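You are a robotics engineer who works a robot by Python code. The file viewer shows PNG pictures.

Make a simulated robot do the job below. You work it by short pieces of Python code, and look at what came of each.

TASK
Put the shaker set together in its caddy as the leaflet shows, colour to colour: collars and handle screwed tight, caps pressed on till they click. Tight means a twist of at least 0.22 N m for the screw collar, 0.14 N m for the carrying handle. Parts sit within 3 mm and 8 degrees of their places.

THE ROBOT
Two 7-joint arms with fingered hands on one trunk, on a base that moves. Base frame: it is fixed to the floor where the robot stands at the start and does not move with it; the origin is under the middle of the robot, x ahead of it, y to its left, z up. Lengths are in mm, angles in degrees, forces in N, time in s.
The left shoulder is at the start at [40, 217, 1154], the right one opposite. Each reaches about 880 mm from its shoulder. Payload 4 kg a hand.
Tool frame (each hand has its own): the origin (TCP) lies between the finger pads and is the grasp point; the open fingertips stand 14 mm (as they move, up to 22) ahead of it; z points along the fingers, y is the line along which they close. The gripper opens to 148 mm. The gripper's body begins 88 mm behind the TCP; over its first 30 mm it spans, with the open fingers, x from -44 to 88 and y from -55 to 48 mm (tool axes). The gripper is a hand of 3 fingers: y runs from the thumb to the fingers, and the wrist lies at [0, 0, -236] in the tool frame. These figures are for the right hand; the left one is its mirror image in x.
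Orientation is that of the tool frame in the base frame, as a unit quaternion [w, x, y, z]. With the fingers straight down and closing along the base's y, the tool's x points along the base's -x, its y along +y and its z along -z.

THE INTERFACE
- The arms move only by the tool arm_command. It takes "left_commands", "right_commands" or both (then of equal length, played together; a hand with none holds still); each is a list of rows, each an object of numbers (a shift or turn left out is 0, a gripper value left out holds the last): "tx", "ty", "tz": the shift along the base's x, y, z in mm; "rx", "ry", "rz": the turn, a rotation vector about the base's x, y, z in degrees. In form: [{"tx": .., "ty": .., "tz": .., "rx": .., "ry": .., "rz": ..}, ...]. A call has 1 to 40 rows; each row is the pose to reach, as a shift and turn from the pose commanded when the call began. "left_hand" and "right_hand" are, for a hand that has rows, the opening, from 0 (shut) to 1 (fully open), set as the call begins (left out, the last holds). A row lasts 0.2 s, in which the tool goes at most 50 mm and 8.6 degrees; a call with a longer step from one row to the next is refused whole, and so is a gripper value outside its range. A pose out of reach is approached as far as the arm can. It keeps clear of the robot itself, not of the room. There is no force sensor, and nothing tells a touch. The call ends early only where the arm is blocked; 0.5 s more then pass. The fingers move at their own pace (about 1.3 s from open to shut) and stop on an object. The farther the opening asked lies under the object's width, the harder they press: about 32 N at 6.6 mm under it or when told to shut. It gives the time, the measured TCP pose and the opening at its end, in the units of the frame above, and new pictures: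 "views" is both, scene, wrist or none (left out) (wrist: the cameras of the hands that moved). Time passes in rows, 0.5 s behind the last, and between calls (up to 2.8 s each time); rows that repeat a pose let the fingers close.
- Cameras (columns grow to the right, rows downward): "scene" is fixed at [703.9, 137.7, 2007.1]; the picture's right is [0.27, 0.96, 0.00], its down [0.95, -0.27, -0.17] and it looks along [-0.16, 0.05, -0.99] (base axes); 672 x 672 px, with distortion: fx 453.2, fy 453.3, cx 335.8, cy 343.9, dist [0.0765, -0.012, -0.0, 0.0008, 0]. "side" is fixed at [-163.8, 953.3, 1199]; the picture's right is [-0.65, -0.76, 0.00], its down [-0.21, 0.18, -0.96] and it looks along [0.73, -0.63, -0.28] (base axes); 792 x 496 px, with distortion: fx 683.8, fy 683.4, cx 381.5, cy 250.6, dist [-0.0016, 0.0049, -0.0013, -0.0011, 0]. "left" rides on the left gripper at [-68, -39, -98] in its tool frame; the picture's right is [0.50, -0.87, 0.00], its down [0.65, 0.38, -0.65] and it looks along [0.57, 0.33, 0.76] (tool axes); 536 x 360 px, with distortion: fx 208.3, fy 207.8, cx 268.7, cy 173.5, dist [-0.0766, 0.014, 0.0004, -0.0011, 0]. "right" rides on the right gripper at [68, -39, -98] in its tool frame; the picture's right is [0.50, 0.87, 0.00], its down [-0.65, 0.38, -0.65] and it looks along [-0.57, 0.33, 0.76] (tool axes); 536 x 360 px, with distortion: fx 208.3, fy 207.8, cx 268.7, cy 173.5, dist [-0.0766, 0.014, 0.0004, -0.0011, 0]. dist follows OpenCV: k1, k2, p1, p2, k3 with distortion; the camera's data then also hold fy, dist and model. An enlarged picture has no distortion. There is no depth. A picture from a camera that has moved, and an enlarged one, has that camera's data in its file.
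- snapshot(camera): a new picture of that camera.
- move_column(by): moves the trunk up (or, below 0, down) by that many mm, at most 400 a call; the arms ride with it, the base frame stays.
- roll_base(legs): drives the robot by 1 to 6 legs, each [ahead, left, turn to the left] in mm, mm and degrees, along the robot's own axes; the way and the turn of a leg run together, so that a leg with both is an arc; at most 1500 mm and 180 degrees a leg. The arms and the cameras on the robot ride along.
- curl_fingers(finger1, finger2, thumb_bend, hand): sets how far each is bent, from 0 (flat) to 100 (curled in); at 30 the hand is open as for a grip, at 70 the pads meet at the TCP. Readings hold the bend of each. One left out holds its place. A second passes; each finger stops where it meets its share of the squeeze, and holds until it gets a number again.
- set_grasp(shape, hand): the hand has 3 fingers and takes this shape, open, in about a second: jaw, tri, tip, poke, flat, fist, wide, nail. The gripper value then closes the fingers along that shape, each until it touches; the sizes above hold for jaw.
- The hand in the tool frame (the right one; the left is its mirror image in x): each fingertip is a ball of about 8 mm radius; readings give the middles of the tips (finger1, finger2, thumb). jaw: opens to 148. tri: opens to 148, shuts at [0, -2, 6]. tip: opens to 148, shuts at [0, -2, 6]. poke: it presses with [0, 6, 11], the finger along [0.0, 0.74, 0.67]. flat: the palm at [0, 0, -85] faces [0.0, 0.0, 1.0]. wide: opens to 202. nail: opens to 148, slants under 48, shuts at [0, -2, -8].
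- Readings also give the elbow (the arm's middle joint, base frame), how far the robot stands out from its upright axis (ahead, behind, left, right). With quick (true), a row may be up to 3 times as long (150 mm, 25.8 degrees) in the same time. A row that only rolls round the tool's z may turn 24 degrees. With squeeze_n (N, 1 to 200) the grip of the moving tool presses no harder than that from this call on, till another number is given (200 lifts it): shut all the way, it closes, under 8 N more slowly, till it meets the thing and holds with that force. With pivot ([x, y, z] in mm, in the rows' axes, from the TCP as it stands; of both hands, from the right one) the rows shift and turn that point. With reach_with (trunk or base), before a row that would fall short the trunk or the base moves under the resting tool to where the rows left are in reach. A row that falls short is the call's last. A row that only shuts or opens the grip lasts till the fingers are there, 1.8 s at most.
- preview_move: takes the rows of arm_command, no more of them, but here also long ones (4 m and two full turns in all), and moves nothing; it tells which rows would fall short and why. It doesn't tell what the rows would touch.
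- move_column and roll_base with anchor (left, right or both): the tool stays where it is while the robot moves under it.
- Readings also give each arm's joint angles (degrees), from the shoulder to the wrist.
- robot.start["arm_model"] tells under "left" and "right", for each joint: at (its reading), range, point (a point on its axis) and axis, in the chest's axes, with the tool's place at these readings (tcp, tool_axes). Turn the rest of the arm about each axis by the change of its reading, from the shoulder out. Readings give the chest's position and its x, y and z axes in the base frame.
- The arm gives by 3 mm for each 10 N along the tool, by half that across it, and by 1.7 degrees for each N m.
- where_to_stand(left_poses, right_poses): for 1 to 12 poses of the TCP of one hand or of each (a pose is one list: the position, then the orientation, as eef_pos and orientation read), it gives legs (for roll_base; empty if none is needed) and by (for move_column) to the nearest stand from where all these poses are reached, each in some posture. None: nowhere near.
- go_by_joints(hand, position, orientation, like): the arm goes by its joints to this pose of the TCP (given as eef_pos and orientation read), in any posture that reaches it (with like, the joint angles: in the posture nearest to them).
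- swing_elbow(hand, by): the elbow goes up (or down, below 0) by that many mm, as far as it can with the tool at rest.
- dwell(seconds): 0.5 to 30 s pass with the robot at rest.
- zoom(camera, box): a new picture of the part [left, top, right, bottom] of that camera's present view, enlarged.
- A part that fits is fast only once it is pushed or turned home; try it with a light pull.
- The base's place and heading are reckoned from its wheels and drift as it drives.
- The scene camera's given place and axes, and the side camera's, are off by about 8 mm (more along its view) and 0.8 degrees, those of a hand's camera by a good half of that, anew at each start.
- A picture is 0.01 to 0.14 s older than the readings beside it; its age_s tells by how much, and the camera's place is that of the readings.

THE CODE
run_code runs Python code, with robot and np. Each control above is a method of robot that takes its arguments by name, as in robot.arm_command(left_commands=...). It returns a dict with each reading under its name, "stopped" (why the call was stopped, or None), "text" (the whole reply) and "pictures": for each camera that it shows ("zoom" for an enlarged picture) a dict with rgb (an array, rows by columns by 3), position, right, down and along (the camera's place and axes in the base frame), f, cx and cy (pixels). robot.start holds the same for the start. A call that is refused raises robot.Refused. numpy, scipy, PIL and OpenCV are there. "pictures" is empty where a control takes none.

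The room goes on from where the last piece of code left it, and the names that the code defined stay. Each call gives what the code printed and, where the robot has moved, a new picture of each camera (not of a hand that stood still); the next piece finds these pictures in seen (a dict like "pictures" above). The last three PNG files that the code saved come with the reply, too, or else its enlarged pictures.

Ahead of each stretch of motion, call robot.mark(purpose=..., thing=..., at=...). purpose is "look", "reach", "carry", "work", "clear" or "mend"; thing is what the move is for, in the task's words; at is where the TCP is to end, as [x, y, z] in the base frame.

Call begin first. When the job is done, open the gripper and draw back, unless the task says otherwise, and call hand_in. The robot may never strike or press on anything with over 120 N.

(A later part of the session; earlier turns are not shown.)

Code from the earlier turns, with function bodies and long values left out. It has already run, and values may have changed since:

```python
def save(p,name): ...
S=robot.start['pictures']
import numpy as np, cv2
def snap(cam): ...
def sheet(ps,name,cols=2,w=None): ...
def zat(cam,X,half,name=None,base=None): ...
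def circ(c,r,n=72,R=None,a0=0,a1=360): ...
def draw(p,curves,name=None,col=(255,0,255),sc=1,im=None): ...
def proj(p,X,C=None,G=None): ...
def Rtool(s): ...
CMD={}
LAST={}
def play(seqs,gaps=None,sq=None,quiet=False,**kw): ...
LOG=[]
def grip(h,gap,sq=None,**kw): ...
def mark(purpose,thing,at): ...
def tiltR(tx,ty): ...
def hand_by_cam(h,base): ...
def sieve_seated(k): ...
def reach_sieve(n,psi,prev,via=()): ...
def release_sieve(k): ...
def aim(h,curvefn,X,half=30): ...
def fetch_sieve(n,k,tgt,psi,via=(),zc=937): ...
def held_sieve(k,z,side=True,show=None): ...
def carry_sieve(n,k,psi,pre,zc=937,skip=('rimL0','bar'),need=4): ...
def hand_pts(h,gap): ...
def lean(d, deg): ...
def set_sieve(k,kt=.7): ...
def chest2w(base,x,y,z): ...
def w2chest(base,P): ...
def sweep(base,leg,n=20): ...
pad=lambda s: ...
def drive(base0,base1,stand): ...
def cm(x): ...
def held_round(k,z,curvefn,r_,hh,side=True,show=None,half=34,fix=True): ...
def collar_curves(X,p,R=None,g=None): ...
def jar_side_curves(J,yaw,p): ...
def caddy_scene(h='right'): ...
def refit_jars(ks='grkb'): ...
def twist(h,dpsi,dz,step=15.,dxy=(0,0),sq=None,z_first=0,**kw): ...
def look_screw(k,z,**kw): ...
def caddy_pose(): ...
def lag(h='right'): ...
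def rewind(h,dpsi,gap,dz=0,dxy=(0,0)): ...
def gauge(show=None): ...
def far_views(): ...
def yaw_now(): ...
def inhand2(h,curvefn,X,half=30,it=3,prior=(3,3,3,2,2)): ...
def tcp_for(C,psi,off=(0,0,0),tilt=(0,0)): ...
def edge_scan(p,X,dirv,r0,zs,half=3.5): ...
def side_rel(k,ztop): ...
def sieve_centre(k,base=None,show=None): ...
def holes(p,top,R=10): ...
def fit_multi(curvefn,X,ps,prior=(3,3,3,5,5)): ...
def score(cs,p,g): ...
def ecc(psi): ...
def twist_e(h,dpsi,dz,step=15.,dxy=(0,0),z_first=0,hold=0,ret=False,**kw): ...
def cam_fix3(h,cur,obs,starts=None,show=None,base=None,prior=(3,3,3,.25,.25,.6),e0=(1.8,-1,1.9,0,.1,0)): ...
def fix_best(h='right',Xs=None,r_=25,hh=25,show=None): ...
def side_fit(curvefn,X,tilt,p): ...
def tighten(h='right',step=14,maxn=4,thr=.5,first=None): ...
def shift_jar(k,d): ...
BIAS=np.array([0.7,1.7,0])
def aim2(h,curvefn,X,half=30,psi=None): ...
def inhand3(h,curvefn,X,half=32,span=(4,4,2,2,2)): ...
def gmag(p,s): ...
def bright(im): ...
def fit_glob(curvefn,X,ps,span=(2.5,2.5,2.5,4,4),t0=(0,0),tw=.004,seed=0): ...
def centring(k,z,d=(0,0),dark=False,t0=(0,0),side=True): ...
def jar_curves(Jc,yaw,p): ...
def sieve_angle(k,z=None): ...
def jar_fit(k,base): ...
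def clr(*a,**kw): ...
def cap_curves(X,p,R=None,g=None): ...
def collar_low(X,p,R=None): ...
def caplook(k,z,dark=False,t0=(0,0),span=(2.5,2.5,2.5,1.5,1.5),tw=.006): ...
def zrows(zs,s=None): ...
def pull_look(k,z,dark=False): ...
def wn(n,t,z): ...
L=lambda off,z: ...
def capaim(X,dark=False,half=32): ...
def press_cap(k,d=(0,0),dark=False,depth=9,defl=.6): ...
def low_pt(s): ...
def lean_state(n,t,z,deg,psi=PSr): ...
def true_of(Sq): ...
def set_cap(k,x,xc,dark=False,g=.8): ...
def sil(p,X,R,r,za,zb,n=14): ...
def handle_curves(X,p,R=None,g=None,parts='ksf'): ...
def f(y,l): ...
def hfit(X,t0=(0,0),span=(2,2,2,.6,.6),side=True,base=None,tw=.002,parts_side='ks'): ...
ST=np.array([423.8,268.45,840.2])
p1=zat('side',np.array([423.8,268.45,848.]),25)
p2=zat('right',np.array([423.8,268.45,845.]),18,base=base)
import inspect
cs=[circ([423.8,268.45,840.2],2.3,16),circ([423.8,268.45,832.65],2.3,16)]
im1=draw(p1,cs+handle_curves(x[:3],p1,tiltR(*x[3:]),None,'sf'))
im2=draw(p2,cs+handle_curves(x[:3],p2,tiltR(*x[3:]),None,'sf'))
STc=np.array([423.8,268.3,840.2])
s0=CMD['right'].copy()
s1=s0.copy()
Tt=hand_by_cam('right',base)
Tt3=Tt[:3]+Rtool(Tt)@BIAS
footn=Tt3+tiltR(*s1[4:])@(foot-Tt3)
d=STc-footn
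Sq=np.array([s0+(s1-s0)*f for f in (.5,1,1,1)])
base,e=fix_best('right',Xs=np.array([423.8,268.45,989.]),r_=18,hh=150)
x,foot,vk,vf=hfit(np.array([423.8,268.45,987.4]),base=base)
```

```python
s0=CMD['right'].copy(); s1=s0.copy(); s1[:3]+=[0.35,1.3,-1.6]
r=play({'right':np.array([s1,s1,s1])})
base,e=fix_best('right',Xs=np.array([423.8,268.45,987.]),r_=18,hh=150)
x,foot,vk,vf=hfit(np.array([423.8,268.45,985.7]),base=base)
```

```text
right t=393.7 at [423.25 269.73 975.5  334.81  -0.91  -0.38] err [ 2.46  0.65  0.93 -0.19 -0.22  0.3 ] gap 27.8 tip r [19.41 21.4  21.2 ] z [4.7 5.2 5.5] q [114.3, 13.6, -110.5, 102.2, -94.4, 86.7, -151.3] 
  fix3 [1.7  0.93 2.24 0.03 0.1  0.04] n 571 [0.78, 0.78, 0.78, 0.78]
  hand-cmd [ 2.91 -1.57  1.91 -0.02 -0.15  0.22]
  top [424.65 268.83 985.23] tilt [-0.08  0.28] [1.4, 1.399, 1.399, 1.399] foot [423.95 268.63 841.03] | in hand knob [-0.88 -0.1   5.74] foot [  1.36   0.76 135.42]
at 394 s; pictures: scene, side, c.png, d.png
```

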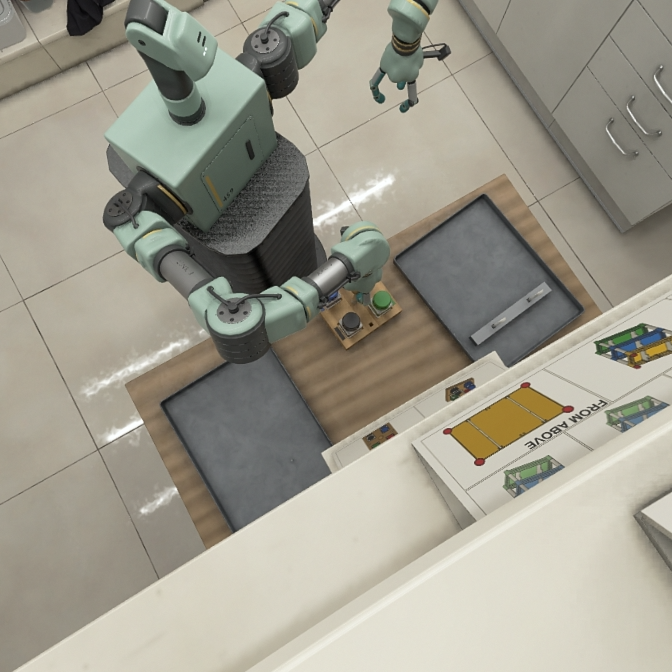

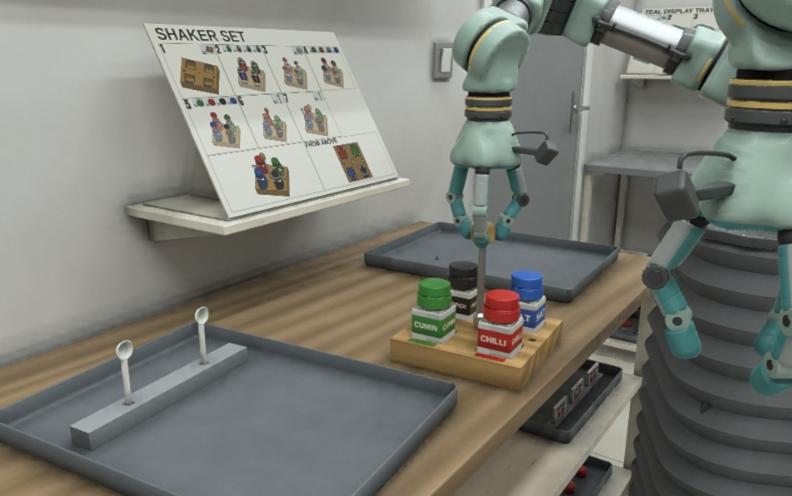

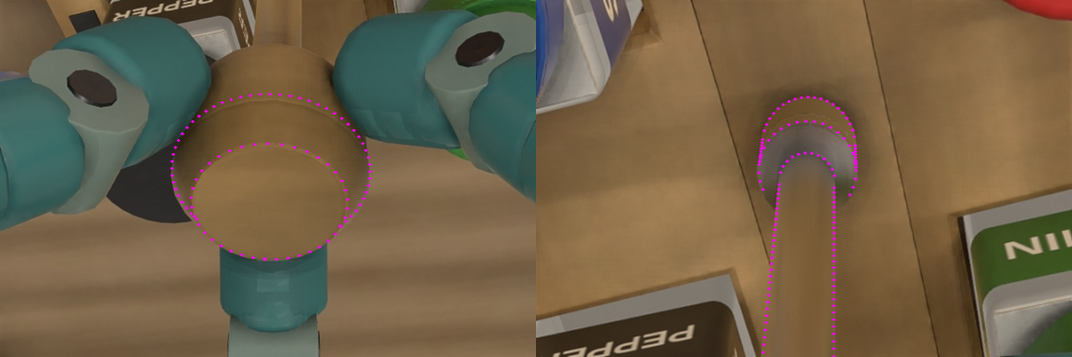

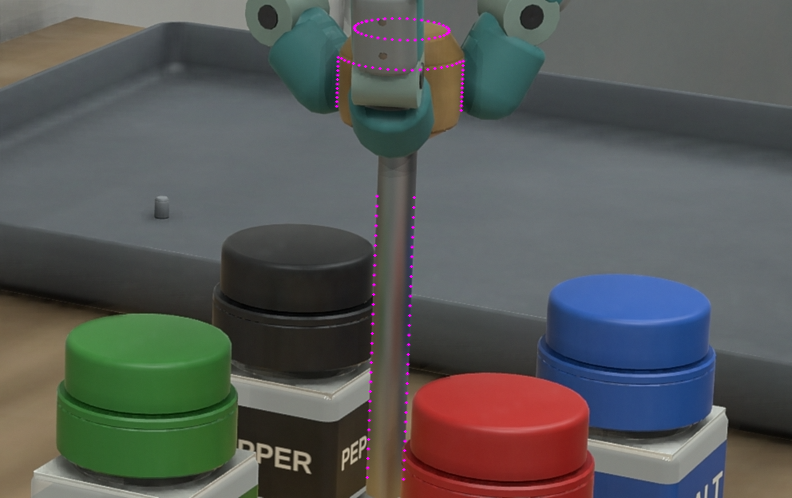

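```python
s0=CMD['right'].copy(); s1=s0.copy(); s1[:3]+=[-0.1,-0.1,-5.5]
r=play({'right':np.array([s0+(s1-s0)*f for f in (.35,.7,1,1,1)])})
base,e=fix_best('right',Xs=np.array([423.8,268.45,983.]),r_=18,hh=150)
x,foot,vk,vf=hfit(np.array([424.2,268.6,980.5]),base=base)
```

```text
right t=394.7 at [421.74 268.34 971.9  334.79  -0.69  -0.43] err [ 1.05 -0.64  2.83 -0.21  0.01  0.25] gap 27.8 tip r [20.62 21.4  21.2 ] z [5.6 5.2 5.5] q [114.0, 13.6, -110.5, 102.3, -94.6, 86.3, -150.9] 
  fix3 [ 0.88 -0.36  2.5  -0.06  0.08  0.01] n 533 [0.762, 0.762, 0.762, 0.762]
  hand-cmd [ 2.4  -1.31  4.69 -0.03  0.05  0.16]
  top [423.55 269.18 982.89] tilt [-0.12  0.04] [1.393, 1.393, 1.393, 1.393] foot [423.45 268.88 838.69] | in hand knob [-0.42 -0.13  5.36] foot [  1.23   0.39 135.05]
at 395 s; pictures: scene, side, c.png, d.png
```

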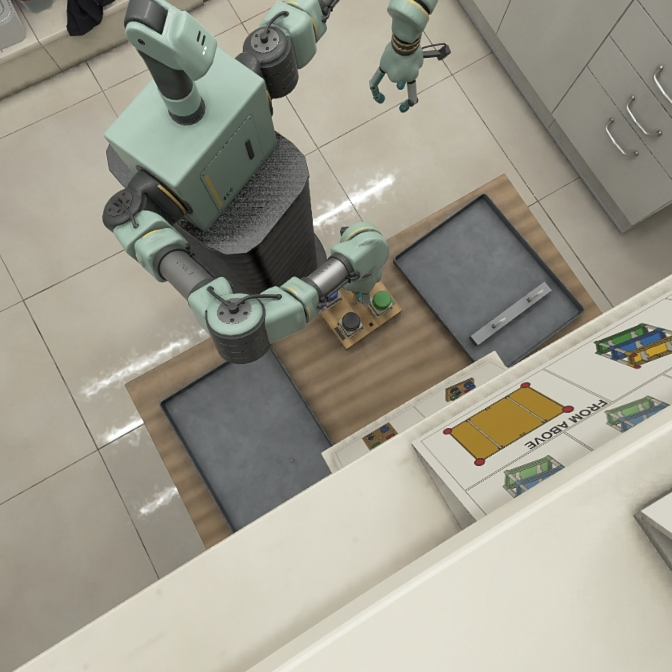

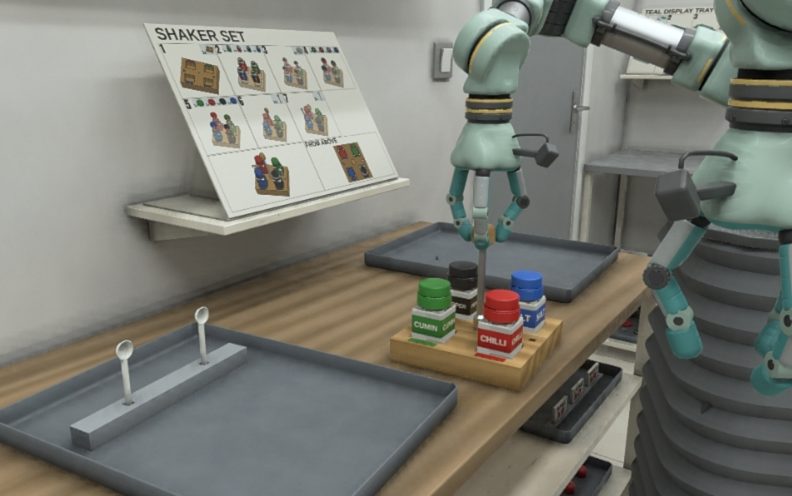

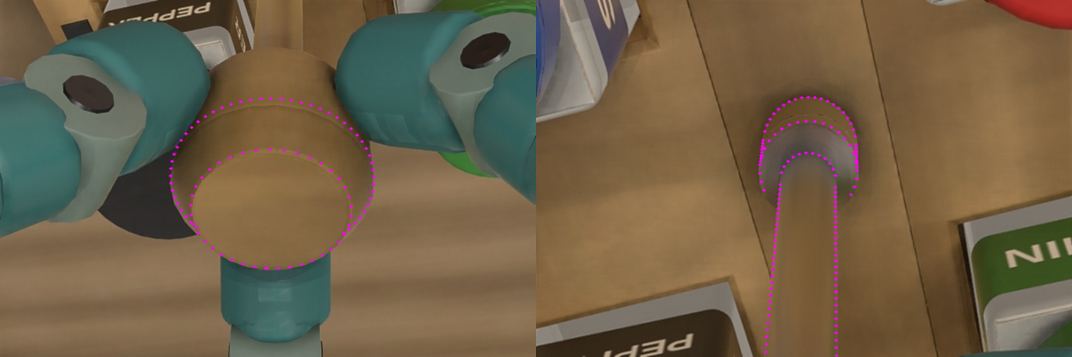

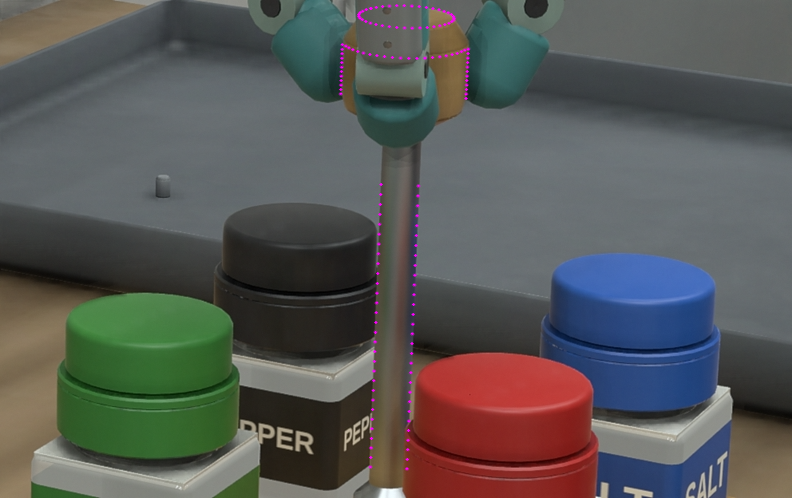

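```python
S['side']=snap('side')
p1=zat('side',np.array([423.8,268.45,840.]),12)
p2=zat('right',np.array([423.8,268.45,840.]),14,base=base)
cs=[circ([423.8,268.3,840.2],3,16),circ([423.8,268.3,832.65],3,16)]
im1=draw(p1,cs+handle_curves(x[:3],p1,tiltR(*x[3:]),None,'sf'))
save(im1,'a.png'); save(p1['rgb'],'b.png'); save(p2['rgb'],'c.png')
```

```text
at 395 s; pictures: a.png, b.png, c.png
```

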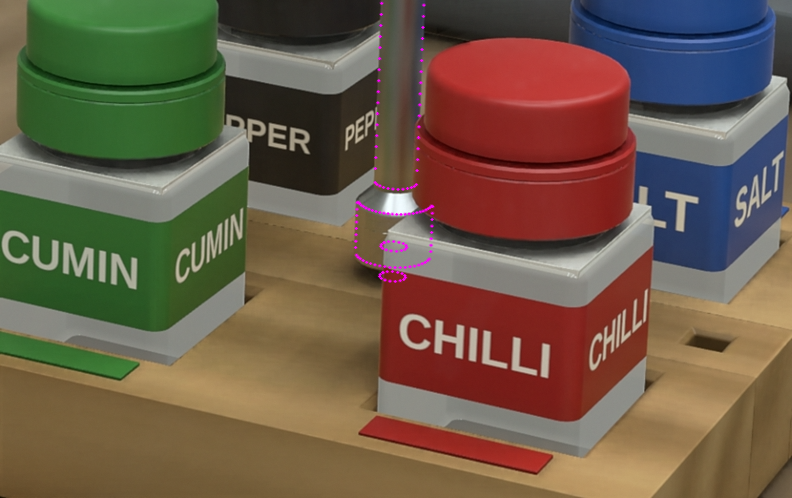

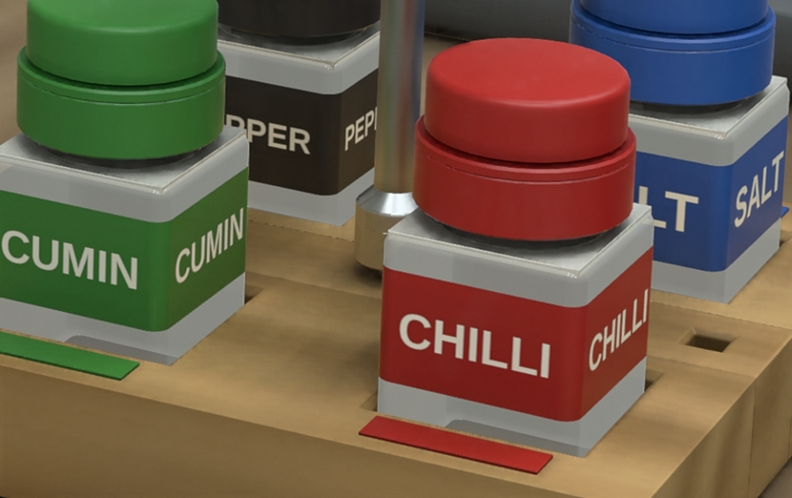

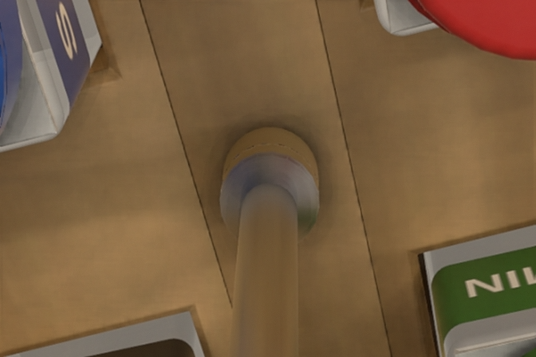

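```python
def rot2(v,a):
    c,s=np.cos(np.radians(a)),np.sin(np.radians(a)); return np.array([c*v[0]-s*v[1],s*v[0]+c*v[1]])
def twist_h(h,dpsi,dz,v0,step=18.,dxy=(0,0),z_first=0,hold=0,ret=False,**kw):
    """rigid turn about the vertical through TCP+v0; the lean turns along"""
    n=int(np.ceil(abs(dpsi)/step))+1; w=np.ones(n); w[0]=w[-1]=.5
    if n<=2: w=np.ones(n)
    f=np.cumsum(w)/w.sum(); s0=CMD[h]; Sq=np.tile(s0,(n,1)); Sq[:,3]+=dpsi*f; Sq[:,2]+=dz*f+z_first*np.minimum(1,(np.arange(n)+1)/2)
    for i in range(n):
        Sq[i,:2]+=np.array(dxy)*f[i]+np.array(v0)-rot2(v0,dpsi*f[i]); Sq[i,4:]=rot2(s0[4:],dpsi*f[i])
    if hold: Sq=np.vstack([Sq]+[Sq[-1:]]*hold)
    if ret: return Sq
    try: return play({h:Sq},None,None,**kw)
    except robot.Refused as ex:
        print('refused:',str(ex)[:150]); return play({h:Sq},None,None,quick=True,**kw)
Tt=hand_by_cam('right',base); Tt3=Tt[:3]+Rtool(Tt)@BIAS
v0=(foot-Tt3)[:2]; print(v0, (x[:3]-Tt3))
mark('work','carrying handle',CMD['right'][:3]+[0,0,0])
r=twist_h('right',-70,0.,v0,step=14,z_first=+0.8,dxy=(0.3,-0.3),hold=2)
base,e=fix_best('right',Xs=np.array([423.8,268.45,983.]),r_=18,hh=150)
x,foot,vk,vf=hfit(np.array([423.8,268.6,981.5]),base=base)
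```

```text
[ 0.28 -0.63] [ 0.38 -0.33  9.14]
right t=396.4 at [422.44 269.54 972.6  265.18  -0.71   0.44] err [0.68 1.01 2.73 0.18 0.16 0.02] gap 28.2 tip r [20.12 21.4  21.2 ] z [6.4 5.2 5.5] q [112.3, 14.5, -108.4, 101.6, -96.0, 88.5, -82.5] 
  fix3 [-2.    0.35  1.41  0.11 -0.18  0.3 ] n 552 [0.726, 0.726, 0.726, 0.726]
  hand-cmd [ 0.6   0.83  3.89  0.62  0.04 -0.11]
  top [423.56 269.26 982.54] tilt [-0.03 -0.07] [1.527, 1.527, 1.527, 1.527] foot [423.73 269.19 838.34] | in hand knob [-0.63 -0.46  5.72] foot [  1.25   0.24 135.4 ]
at 396 s; pictures: scene, right, side, c.png, d.png
```

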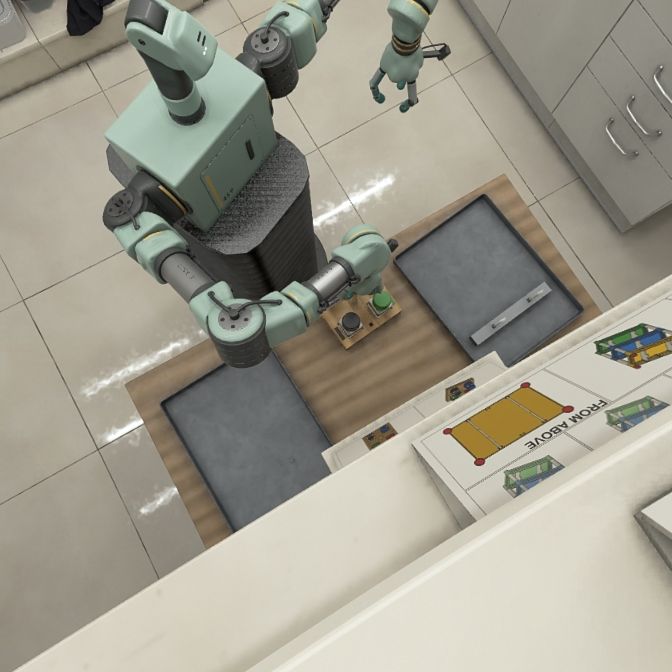

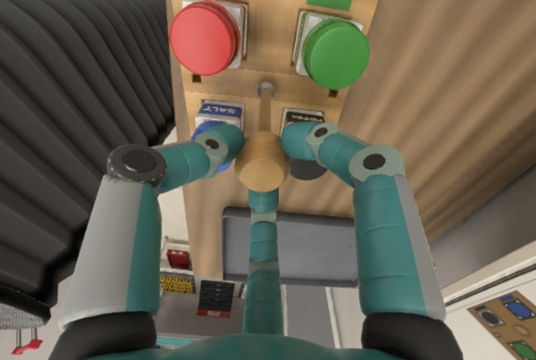

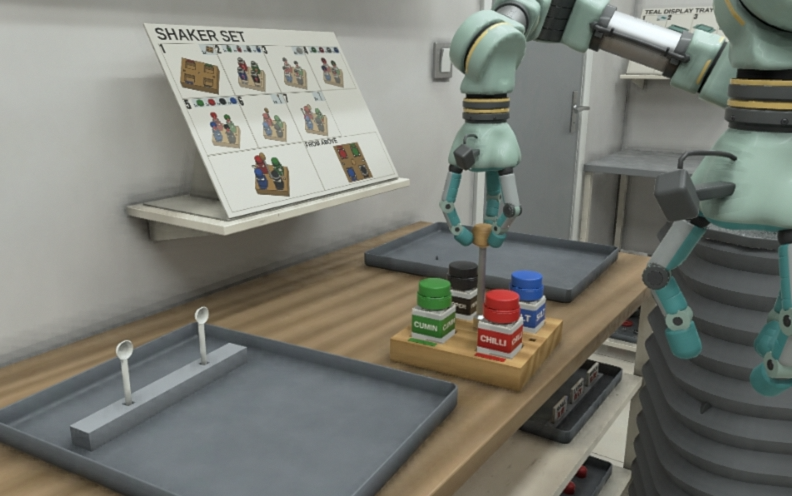

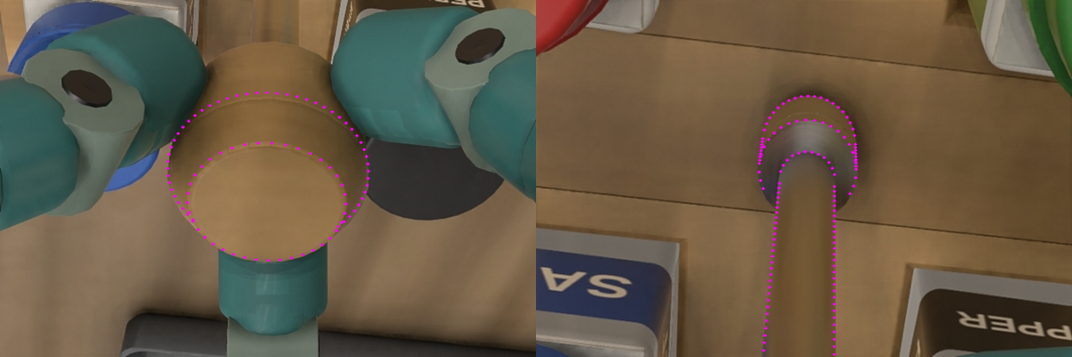

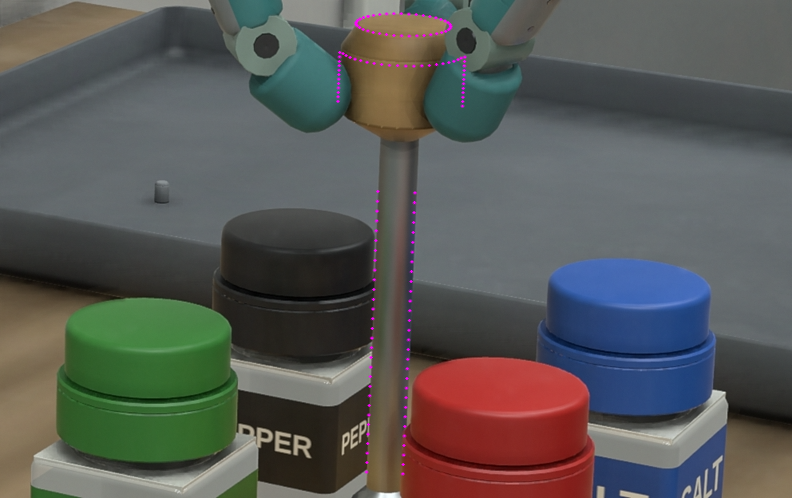

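```python
HLOG=[(335,982.89),(265,982.54)]
S['side']=snap('side'); pA=zat('side',np.array([423.8,268.45,845.]),12); pK=zat('side',np.array([423.8,268.45,970.]),12)
v0=rot2(v0,-70)
r=twist_h('right',-110,-0.3,v0,step=18,dxy=(0.,-0.4),hold=2)
base,e=fix_best('right',Xs=np.array([423.8,268.45,983.]),r_=18,hh=150)
x,foot,vk,vf=hfit(np.array([423.8,268.6,981.5]),base=base); HLOG.append((155,x[2]))
pB=zat('side',np.array([423.8,268.45,845.]),12)
sheet([pA['rgb'][130:330,290:490],pB['rgb'][130:330,290:490]],'e.png',w=500)
```

```text
right t=398.5 at [425.03 266.92 971.7  154.79   0.81   0.99] err [ 3.48 -0.1   2.13 -0.21  0.12  0.31] gap 28.5 tip r [19.76 21.87 21.2 ] z [5.4 4.7 5.5] q [110.0, 16.3, -105.1, 102.9, -99.5, 90.7, 28.3] 
  fix3 [ 0.53  3.42  1.78 -0.12 -0.02  0.42] n 628 [0.707, 0.707, 0.701, 0.697]
  hand-cmd [ 3.75  2.62  3.57  0.21 -0.18  0.36]
  top [423.61 268.54 982.25] tilt [ 0.13 -0.17] [1.581, 1.581, 1.581, 1.581] foot [424.04 268.86 838.05] | in hand knob [-1.65 -0.04  5.41] foot [  1.21  -0.4  135.08]
at 399 s; pictures: scene, right, side, c.png, d.png, e.png
```

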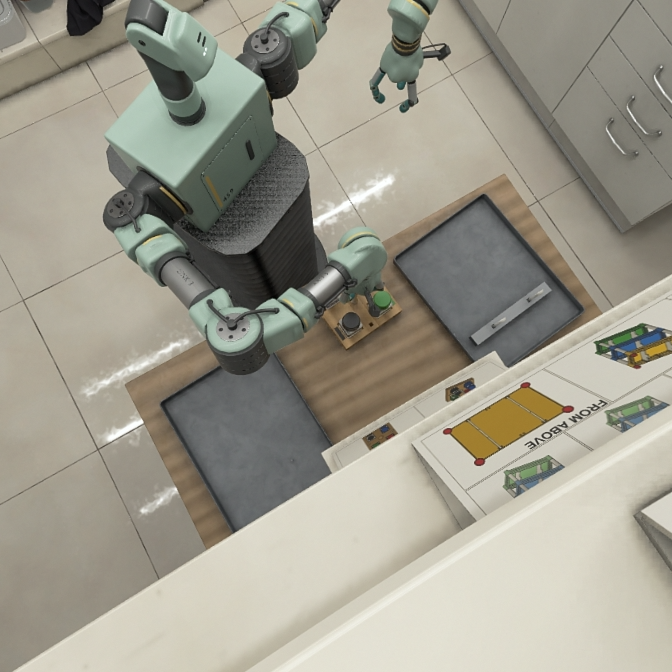

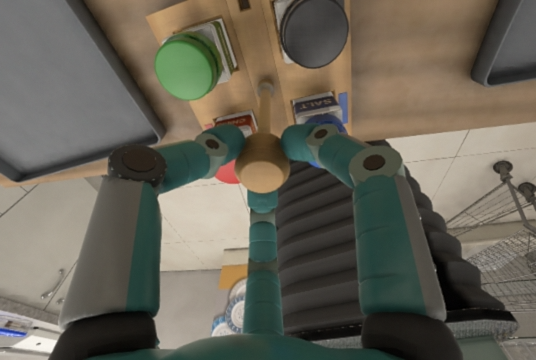

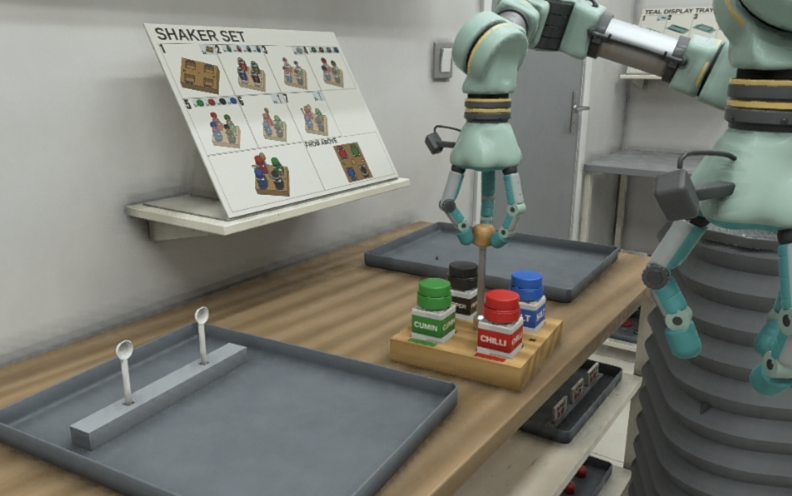

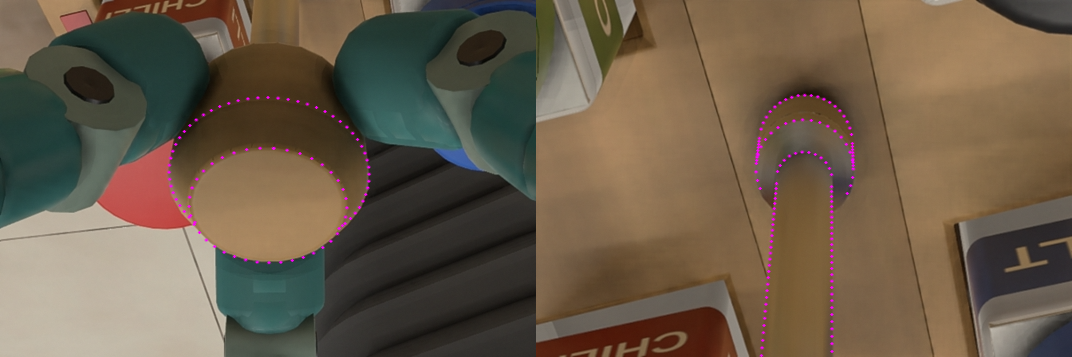

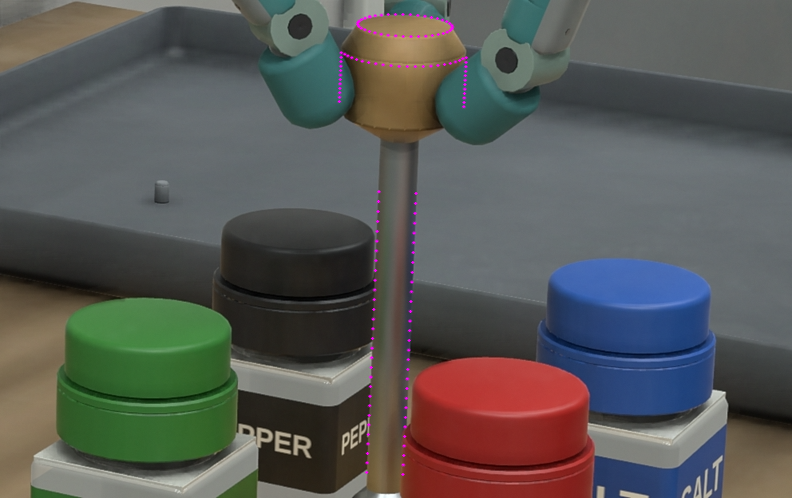

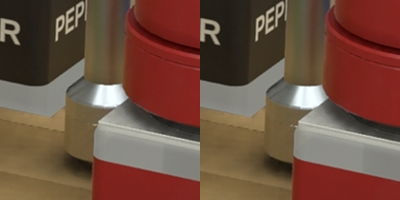

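```python
import cv2
def shift_between(a,b,box,rng=6):
    a=cv2.cvtColor(a,cv2.COLOR_RGB2GRAY).astype(np.float32); b=cv2.cvtColor(b,cv2.COLOR_RGB2GRAY).astype(np.float32)
    l,t,r_,bt=box; T=a[t:bt,l:r_]; I=b[t-rng:bt+rng,l-rng:r_+rng]
    m=cv2.matchTemplate(I,T,cv2.TM_CCOEFF_NORMED); j,i=np.unravel_index(m.argmax(),m.shape)
    def sub(u,v,w): return 0.5*(u-w)/(u-2*v+w)
    dx=i-rng+(sub(m[j,i-1],m[j,i],m[j,i+1]) if 0<i<2*rng else 0); dy=j-rng+(sub(m[j-1,i],m[j,i],m[j+1,i]) if 0<j<2*rng else 0)
    return round(dx,2),round(dy,2),round(float(m.max()),3)
pK2=zat('side',np.array([423.8,268.45,970.]),12)
sc=np.linalg.norm(np.array(proj(pA,np.array([[423.8,268.45,846.]])))-np.array(proj(pA,np.array([[423.8,268.45,845.]]))))
print('px/mm',sc)
print('foot',shift_between(pA['rgb'],pB['rgb'],(362,208,410,232)))
u=np.array(proj(pK,np.array([[423.8,268.45,982.5]]))).ravel(); print(u)
print('knob',shift_between(pK['rgb'],pK2['rgb'],(int(u[0]-40),int(u[1]-3),int(u[0]+40),int(u[1]+50))))
print('ref',shift_between(pA['rgb'],pB['rgb'],(440,60,600,200)))
sheet([pK['rgb'][130:380,270:520],pK2['rgb'][130:380,270:520]],'e.png')
save(cv2.resize(pB['rgb'][180:320,320:460],None,fx=5,fy=5,interpolation=cv2.INTER_CUBIC),'a.png')
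```

```text
px/mm 4.009967518042012
foot (np.float64(-0.05), np.float64(1.16), 0.997)
[399.66 193.45]
knob (np.int64(6), np.int64(6), 0.754)
ref (np.float64(0.04), np.float64(-0.0), 0.998)
at 399 s; pictures: e.png, a.png
```

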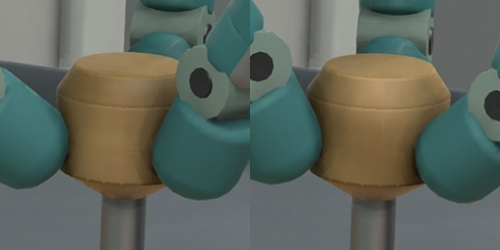

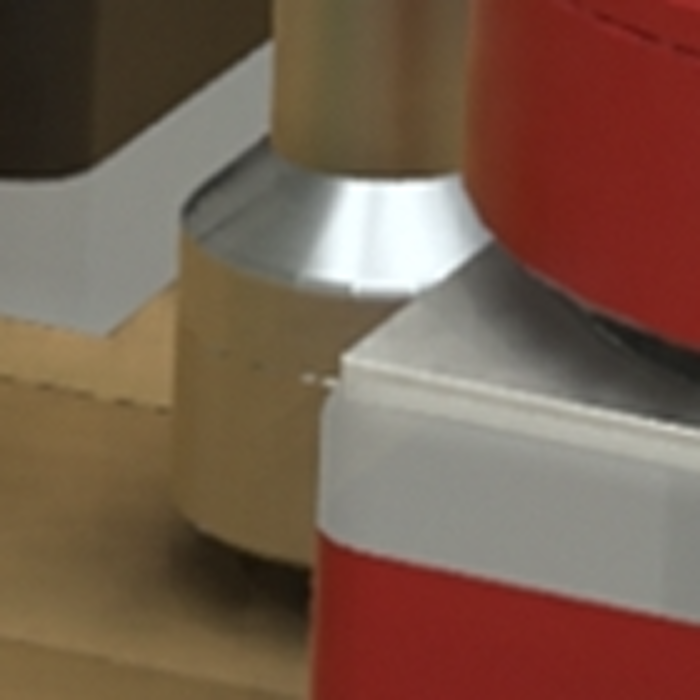

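```python
Tt=hand_by_cam('right',base); print('true-cmd',Tt[:3]+Rtool(Tt)@BIAS-CMD['right'][:3], CMD['right'])
v0=rot2(v0,-110)
Sq=twist_h('right',-132,-0.1,v0,step=20,dxy=(-0.3,0.3),ret=True)
up=Sq[-1].copy(); up[2]+=3.2
Sq=np.vstack([Sq,up,up,up])
r=play({'right':Sq})
base,e=fix_best('right',Xs=np.array([423.8,268.45,983.]),r_=18,hh=150)
x,foot,vk,vf=hfit(np.array([423.8,268.6,981.5]),base=base); HLOG.append((23,x[2]))
pC=zat('side',np.array([423.8,268.45,845.]),12)
print('foot',shift_between(pB['rgb'],pC['rgb'],(362,208,410,232),rng=16), 'ref',shift_between(pB['rgb'],pC['rgb'],(440,60,600,200),rng=16))
Tt=hand_by_cam('right',base); print('true-cmd',Tt[:3]+Rtool(Tt)@BIAS-CMD['right'][:3], CMD['right'])
```

```text
true-cmd [3.68 0.78 3.56] [421.55 267.02 969.57 155.     0.69   0.68]
right t=400.9 at [422.84 268.34 971.4   23.06  -0.18  -0.85] err [ 2.53  0.17 -1.27  0.06 -0.22  0.11] gap 27.8 tip r [20.23 21.62 20.1 ] z [5.9 4.7 5.5] q [104.3, 16.4, -97.1, 103.5, -110.0, 101.9, 158.8] 
  fix3 [ 2.14 -0.2   2.17 -0.08  0.21 -0.07] n 697 [0.799, 0.799, 0.799, 0.799]
  hand-cmd [ 4.11 -1.24  0.64  0.21 -0.09  0.02]
  top [423.44 268.86 981.96] tilt [-0.02 -0.08] [1.505, 1.505, 1.491, 1.491] foot [423.64 268.8  837.76] | in hand knob [-0.5   0.49  5.83] foot [  1.29   1.3  135.51]
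foot (np.float64(0.06), np.float64(1.45), 0.993) ref (np.float64(-0.05), np.float64(0.01), 0.998)
true-cmd [2.79 0.05 0.62] [420.31 268.16 972.67  23.     0.04  -0.97]
at 401 s; pictures: scene, right, side, c.png, d.png
```

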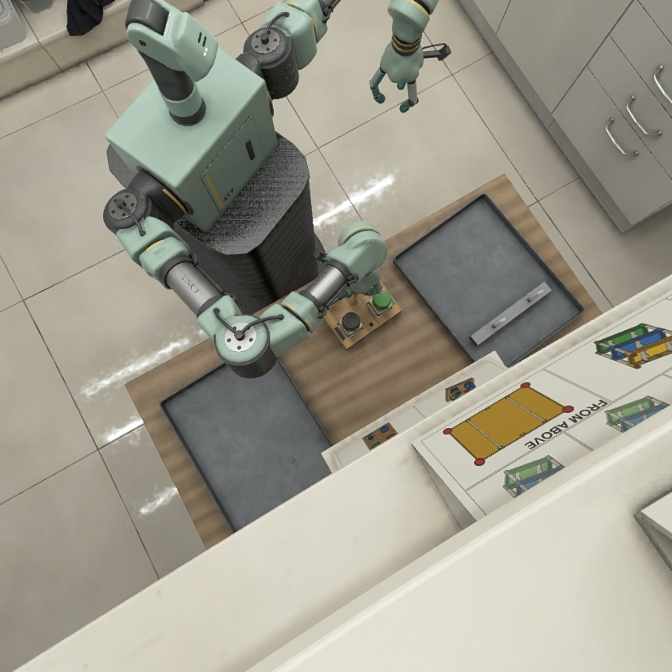

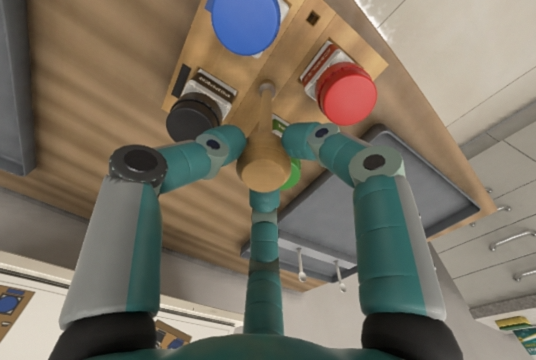

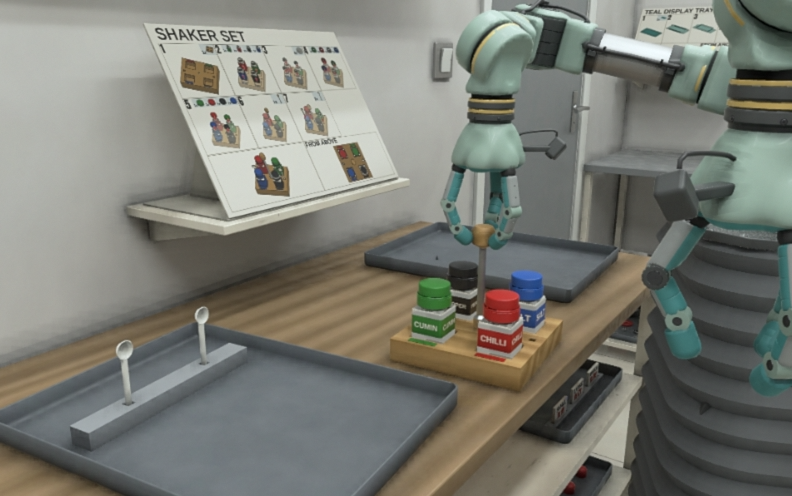

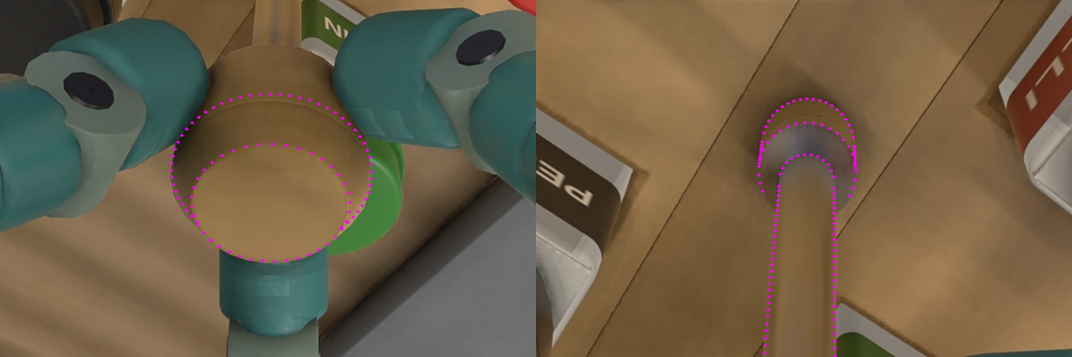

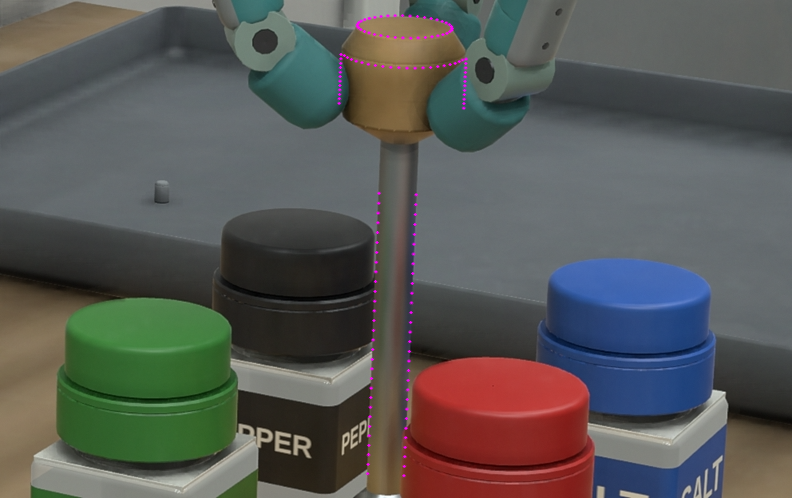

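```python
print(type(LOG),len(LOG)); print(LOG[-1] if not isinstance(LOG[-1],dict) else {k:(v if np.size(v)<12 else '...') for k,v in LOG[-1].items()})
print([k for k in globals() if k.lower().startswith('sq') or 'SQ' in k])
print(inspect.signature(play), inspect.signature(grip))
print(LAST['r']['text'][:1500])
```

```text
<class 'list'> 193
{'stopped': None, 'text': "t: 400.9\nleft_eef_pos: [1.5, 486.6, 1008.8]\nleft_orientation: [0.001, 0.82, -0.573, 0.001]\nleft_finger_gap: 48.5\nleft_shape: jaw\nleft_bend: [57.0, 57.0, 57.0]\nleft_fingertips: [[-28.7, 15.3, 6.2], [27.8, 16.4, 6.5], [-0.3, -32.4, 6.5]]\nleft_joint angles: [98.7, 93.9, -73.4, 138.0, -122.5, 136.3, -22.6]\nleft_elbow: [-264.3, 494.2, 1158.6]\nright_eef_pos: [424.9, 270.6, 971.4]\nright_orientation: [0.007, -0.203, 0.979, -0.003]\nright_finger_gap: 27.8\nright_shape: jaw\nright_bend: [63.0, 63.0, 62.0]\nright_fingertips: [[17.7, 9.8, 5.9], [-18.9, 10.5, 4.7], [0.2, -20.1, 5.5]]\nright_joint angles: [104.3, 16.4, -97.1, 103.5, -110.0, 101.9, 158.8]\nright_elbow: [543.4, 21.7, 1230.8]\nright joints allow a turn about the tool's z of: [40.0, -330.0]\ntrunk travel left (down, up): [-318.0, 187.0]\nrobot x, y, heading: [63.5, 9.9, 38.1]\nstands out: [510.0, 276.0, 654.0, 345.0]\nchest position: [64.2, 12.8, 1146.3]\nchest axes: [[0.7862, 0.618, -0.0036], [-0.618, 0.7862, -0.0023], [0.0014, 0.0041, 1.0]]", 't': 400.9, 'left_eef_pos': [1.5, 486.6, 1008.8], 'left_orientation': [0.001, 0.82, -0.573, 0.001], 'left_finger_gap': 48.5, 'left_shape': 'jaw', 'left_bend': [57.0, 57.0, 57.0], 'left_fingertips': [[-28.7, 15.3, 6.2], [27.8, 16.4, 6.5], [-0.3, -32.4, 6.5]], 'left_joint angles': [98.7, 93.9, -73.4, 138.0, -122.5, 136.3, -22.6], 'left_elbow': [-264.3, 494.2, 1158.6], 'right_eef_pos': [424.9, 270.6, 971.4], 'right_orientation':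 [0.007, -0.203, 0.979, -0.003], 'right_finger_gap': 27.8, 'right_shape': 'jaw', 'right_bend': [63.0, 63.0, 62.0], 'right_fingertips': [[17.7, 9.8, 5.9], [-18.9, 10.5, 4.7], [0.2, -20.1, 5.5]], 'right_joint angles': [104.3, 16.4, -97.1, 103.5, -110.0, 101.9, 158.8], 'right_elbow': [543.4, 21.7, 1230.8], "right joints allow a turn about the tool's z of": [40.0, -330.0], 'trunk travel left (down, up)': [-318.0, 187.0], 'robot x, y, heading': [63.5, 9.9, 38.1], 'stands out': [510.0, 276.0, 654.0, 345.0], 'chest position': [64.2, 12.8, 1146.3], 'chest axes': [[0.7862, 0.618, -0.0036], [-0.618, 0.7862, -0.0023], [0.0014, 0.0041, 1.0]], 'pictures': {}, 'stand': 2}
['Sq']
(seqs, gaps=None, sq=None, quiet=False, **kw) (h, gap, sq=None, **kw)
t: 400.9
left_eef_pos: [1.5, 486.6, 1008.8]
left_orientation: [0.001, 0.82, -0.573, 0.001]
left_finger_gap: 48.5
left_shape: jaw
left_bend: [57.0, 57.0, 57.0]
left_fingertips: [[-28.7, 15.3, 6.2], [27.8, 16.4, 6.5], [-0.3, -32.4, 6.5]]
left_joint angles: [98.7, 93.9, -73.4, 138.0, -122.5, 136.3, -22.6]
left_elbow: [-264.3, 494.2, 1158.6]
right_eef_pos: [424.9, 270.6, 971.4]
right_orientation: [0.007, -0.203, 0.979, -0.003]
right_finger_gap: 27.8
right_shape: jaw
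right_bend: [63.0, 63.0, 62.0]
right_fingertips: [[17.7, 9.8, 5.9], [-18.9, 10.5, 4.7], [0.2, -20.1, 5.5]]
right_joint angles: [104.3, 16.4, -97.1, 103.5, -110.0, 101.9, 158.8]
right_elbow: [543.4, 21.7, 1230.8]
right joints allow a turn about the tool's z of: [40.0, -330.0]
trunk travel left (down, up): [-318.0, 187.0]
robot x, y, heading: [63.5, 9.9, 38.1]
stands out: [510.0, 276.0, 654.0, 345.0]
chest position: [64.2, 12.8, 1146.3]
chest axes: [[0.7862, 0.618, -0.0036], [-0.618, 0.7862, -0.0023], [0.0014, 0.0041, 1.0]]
at 401 s; pictures: none, as the robot has not moved
```

```python
AX=np.array([420.7,268.5])
def hrewind(psi,z,gap=42):
    s0=CMD['right'].copy(); s1=np.r_[AX,z,psi,0,0]; n=int(np.ceil((psi-s0[3])/23.))+1; w=np.ones(n); w[0]=w[-1]=.5
    f=np.r_[0,np.cumsum(w)/w.sum()]; Sq=s0+(s1-s0)*f[:,None]
    try: return play({'right':Sq},{'right':gap})
    except robot.Refused as ex:
        print('refused',str(ex)[:120]); return play({'right':Sq},{'right':gap},quick=True)
FP=[pC]
def foot_drop():
    S['side']=snap('side'); p=zat('side',np.array([423.8,268.45,845.]),12)
    y0=int(round(sum(FD))); s=shift_between(FP[-1]['rgb'],p['rgb'],(362,210+y0,385,232+y0),rng=10); ref=shift_between(pA['rgb'],p['rgb'],(440,300,640,400),rng=10); ref2=shift_between(pA['rgb'],p['rgb'],(20,220,240,380),rng=10)
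    FP.append(p); FD.append(s[1]); print('  foot shift px',s,'-> deg',round(s[1]/4.01*360),'foot z',round(837.76-sum(FD)/4.01,2),'| caddy ref',ref[:2],ref2[:2]); return s[1]/4.01*360
FD=[]
r=hrewind(346,971.2)
r=grip('right',0,6)
r=twist_h('right',-160,-0.45,(0,0),step=20,z_first=-1.0,hold=2)
foot_drop()
```

```text
right t=405.7 at [422.73 267.84 970.6  345.85  -0.14  -0.21] err [ 2.03 -0.66 -0.6  -0.15 -0.14 -0.21] gap 43.5 tip r [29.94 27.91 29.3 ] z [5.9 5.6 4.8] q [114.2, 14.0, -110.8, 102.8, -94.2, 85.3, -161.7] 
right t=407.0 at [422.53 267.64 971.   345.74  -0.14  -0.21] err [ 1.83 -0.86 -0.2  -0.26 -0.14 -0.21] gap 27.1 tip r [22.55 21.8  20.9 ] z [6.  6.2 5.8] q [114.3, 14.1, -110.8, 102.9, -94.2, 85.3, -161.5] 
right t=409.3 at [422.54 269.34 970.   185.82  -0.13   0.22] err [ 1.84  0.84  0.25 -0.18 -0.13  0.22] gap 28.3 tip r [22.55 21.8  20.9 ] z [6.  6.2 5.8] q [111.2, 15.0, -107.0, 102.7, -98.2, 89.4, -2.1] 
  foot shift px (np.float64(0.9), np.float64(0.94), 0.987) -> deg 84 foot z 837.53 | caddy ref (np.float64(-0.0), np.float64(-0.01)) (np.float64(0.01), np.float64(-0.02))
at 409 s; pictures: scene, right, side, 2250_zoom.png
```

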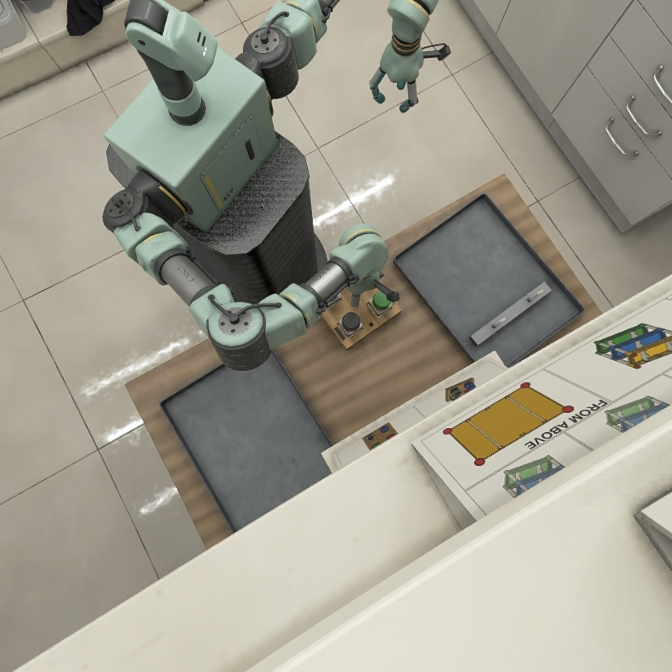

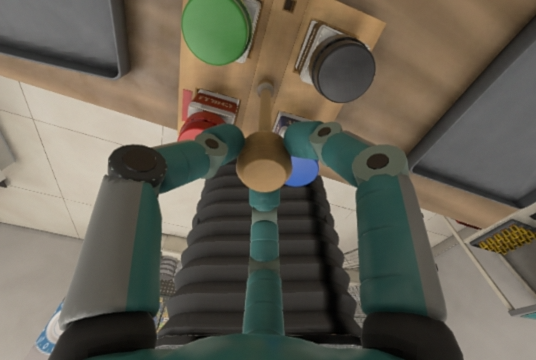

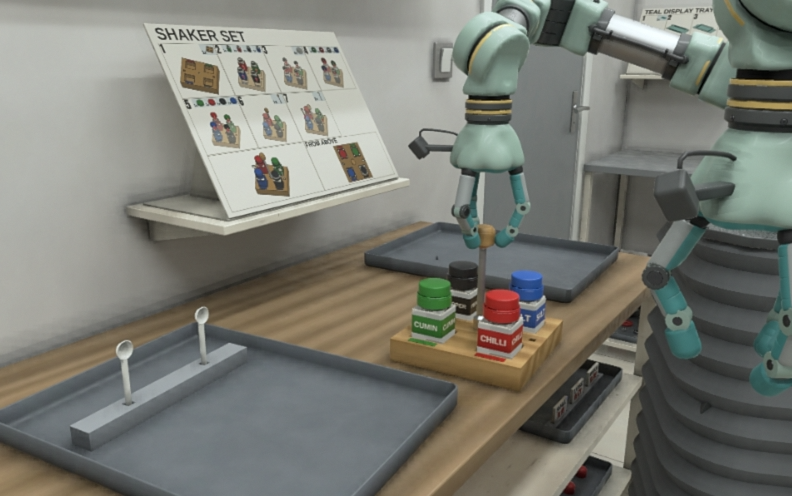

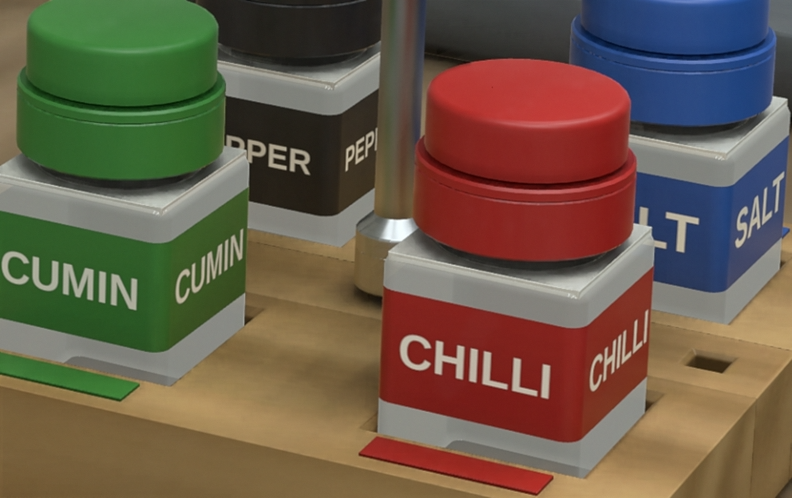

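```python
print(shift_between(pC['rgb'],FP[-1]['rgb'],(362,208,410,232),rng=10), shift_between(pC['rgb'],FP[-1]['rgb'],(352,212,400,236),rng=10))
base,e=fix_best('right',Xs=np.array([423.8,268.45,983.]),r_=18,hh=150)
x,foot,vk,vf=hfit(np.array([423.8,268.6,981.5]),base=base,span=(3,3,2,1.2,1.2))
Tt=hand_by_cam('right',base); print('true-cmd',Tt[:3]+Rtool(Tt)@BIAS-CMD['right'][:3], CMD['right'])
sheet([cv2.resize(p['rgb'][180:320,320:460],None,fx=4,fy=4,interpolation=cv2.INTER_CUBIC) for p in (pC,FP[-1])],'e.png')
```

```text
(np.float64(0.07), np.float64(1.84), 0.997) (np.float64(-0.01), np.float64(1.86), 0.996)
  fix3 [-0.34  3.31  2.47 -0.16 -0.21  0.4 ] n 528 [0.755, 0.755, 0.755, 0.755]
  hand-cmd [ 1.63  2.29  1.8   0.36 -0.28  0.15]
  top [423.42 268.93 981.49] tilt [ 0.07 -0.18] [1.646, 1.646, 1.646, 1.646] foot [423.88 269.1  837.29] | in hand knob [0.24 0.24 4.57] foot [  1.07  -0.46 134.26]
true-cmd [2.51 0.68 1.8 ] [420.7  268.5  969.75 186.     0.    -0.  ]
at 409 s; pictures: c.png, d.png, e.png
```

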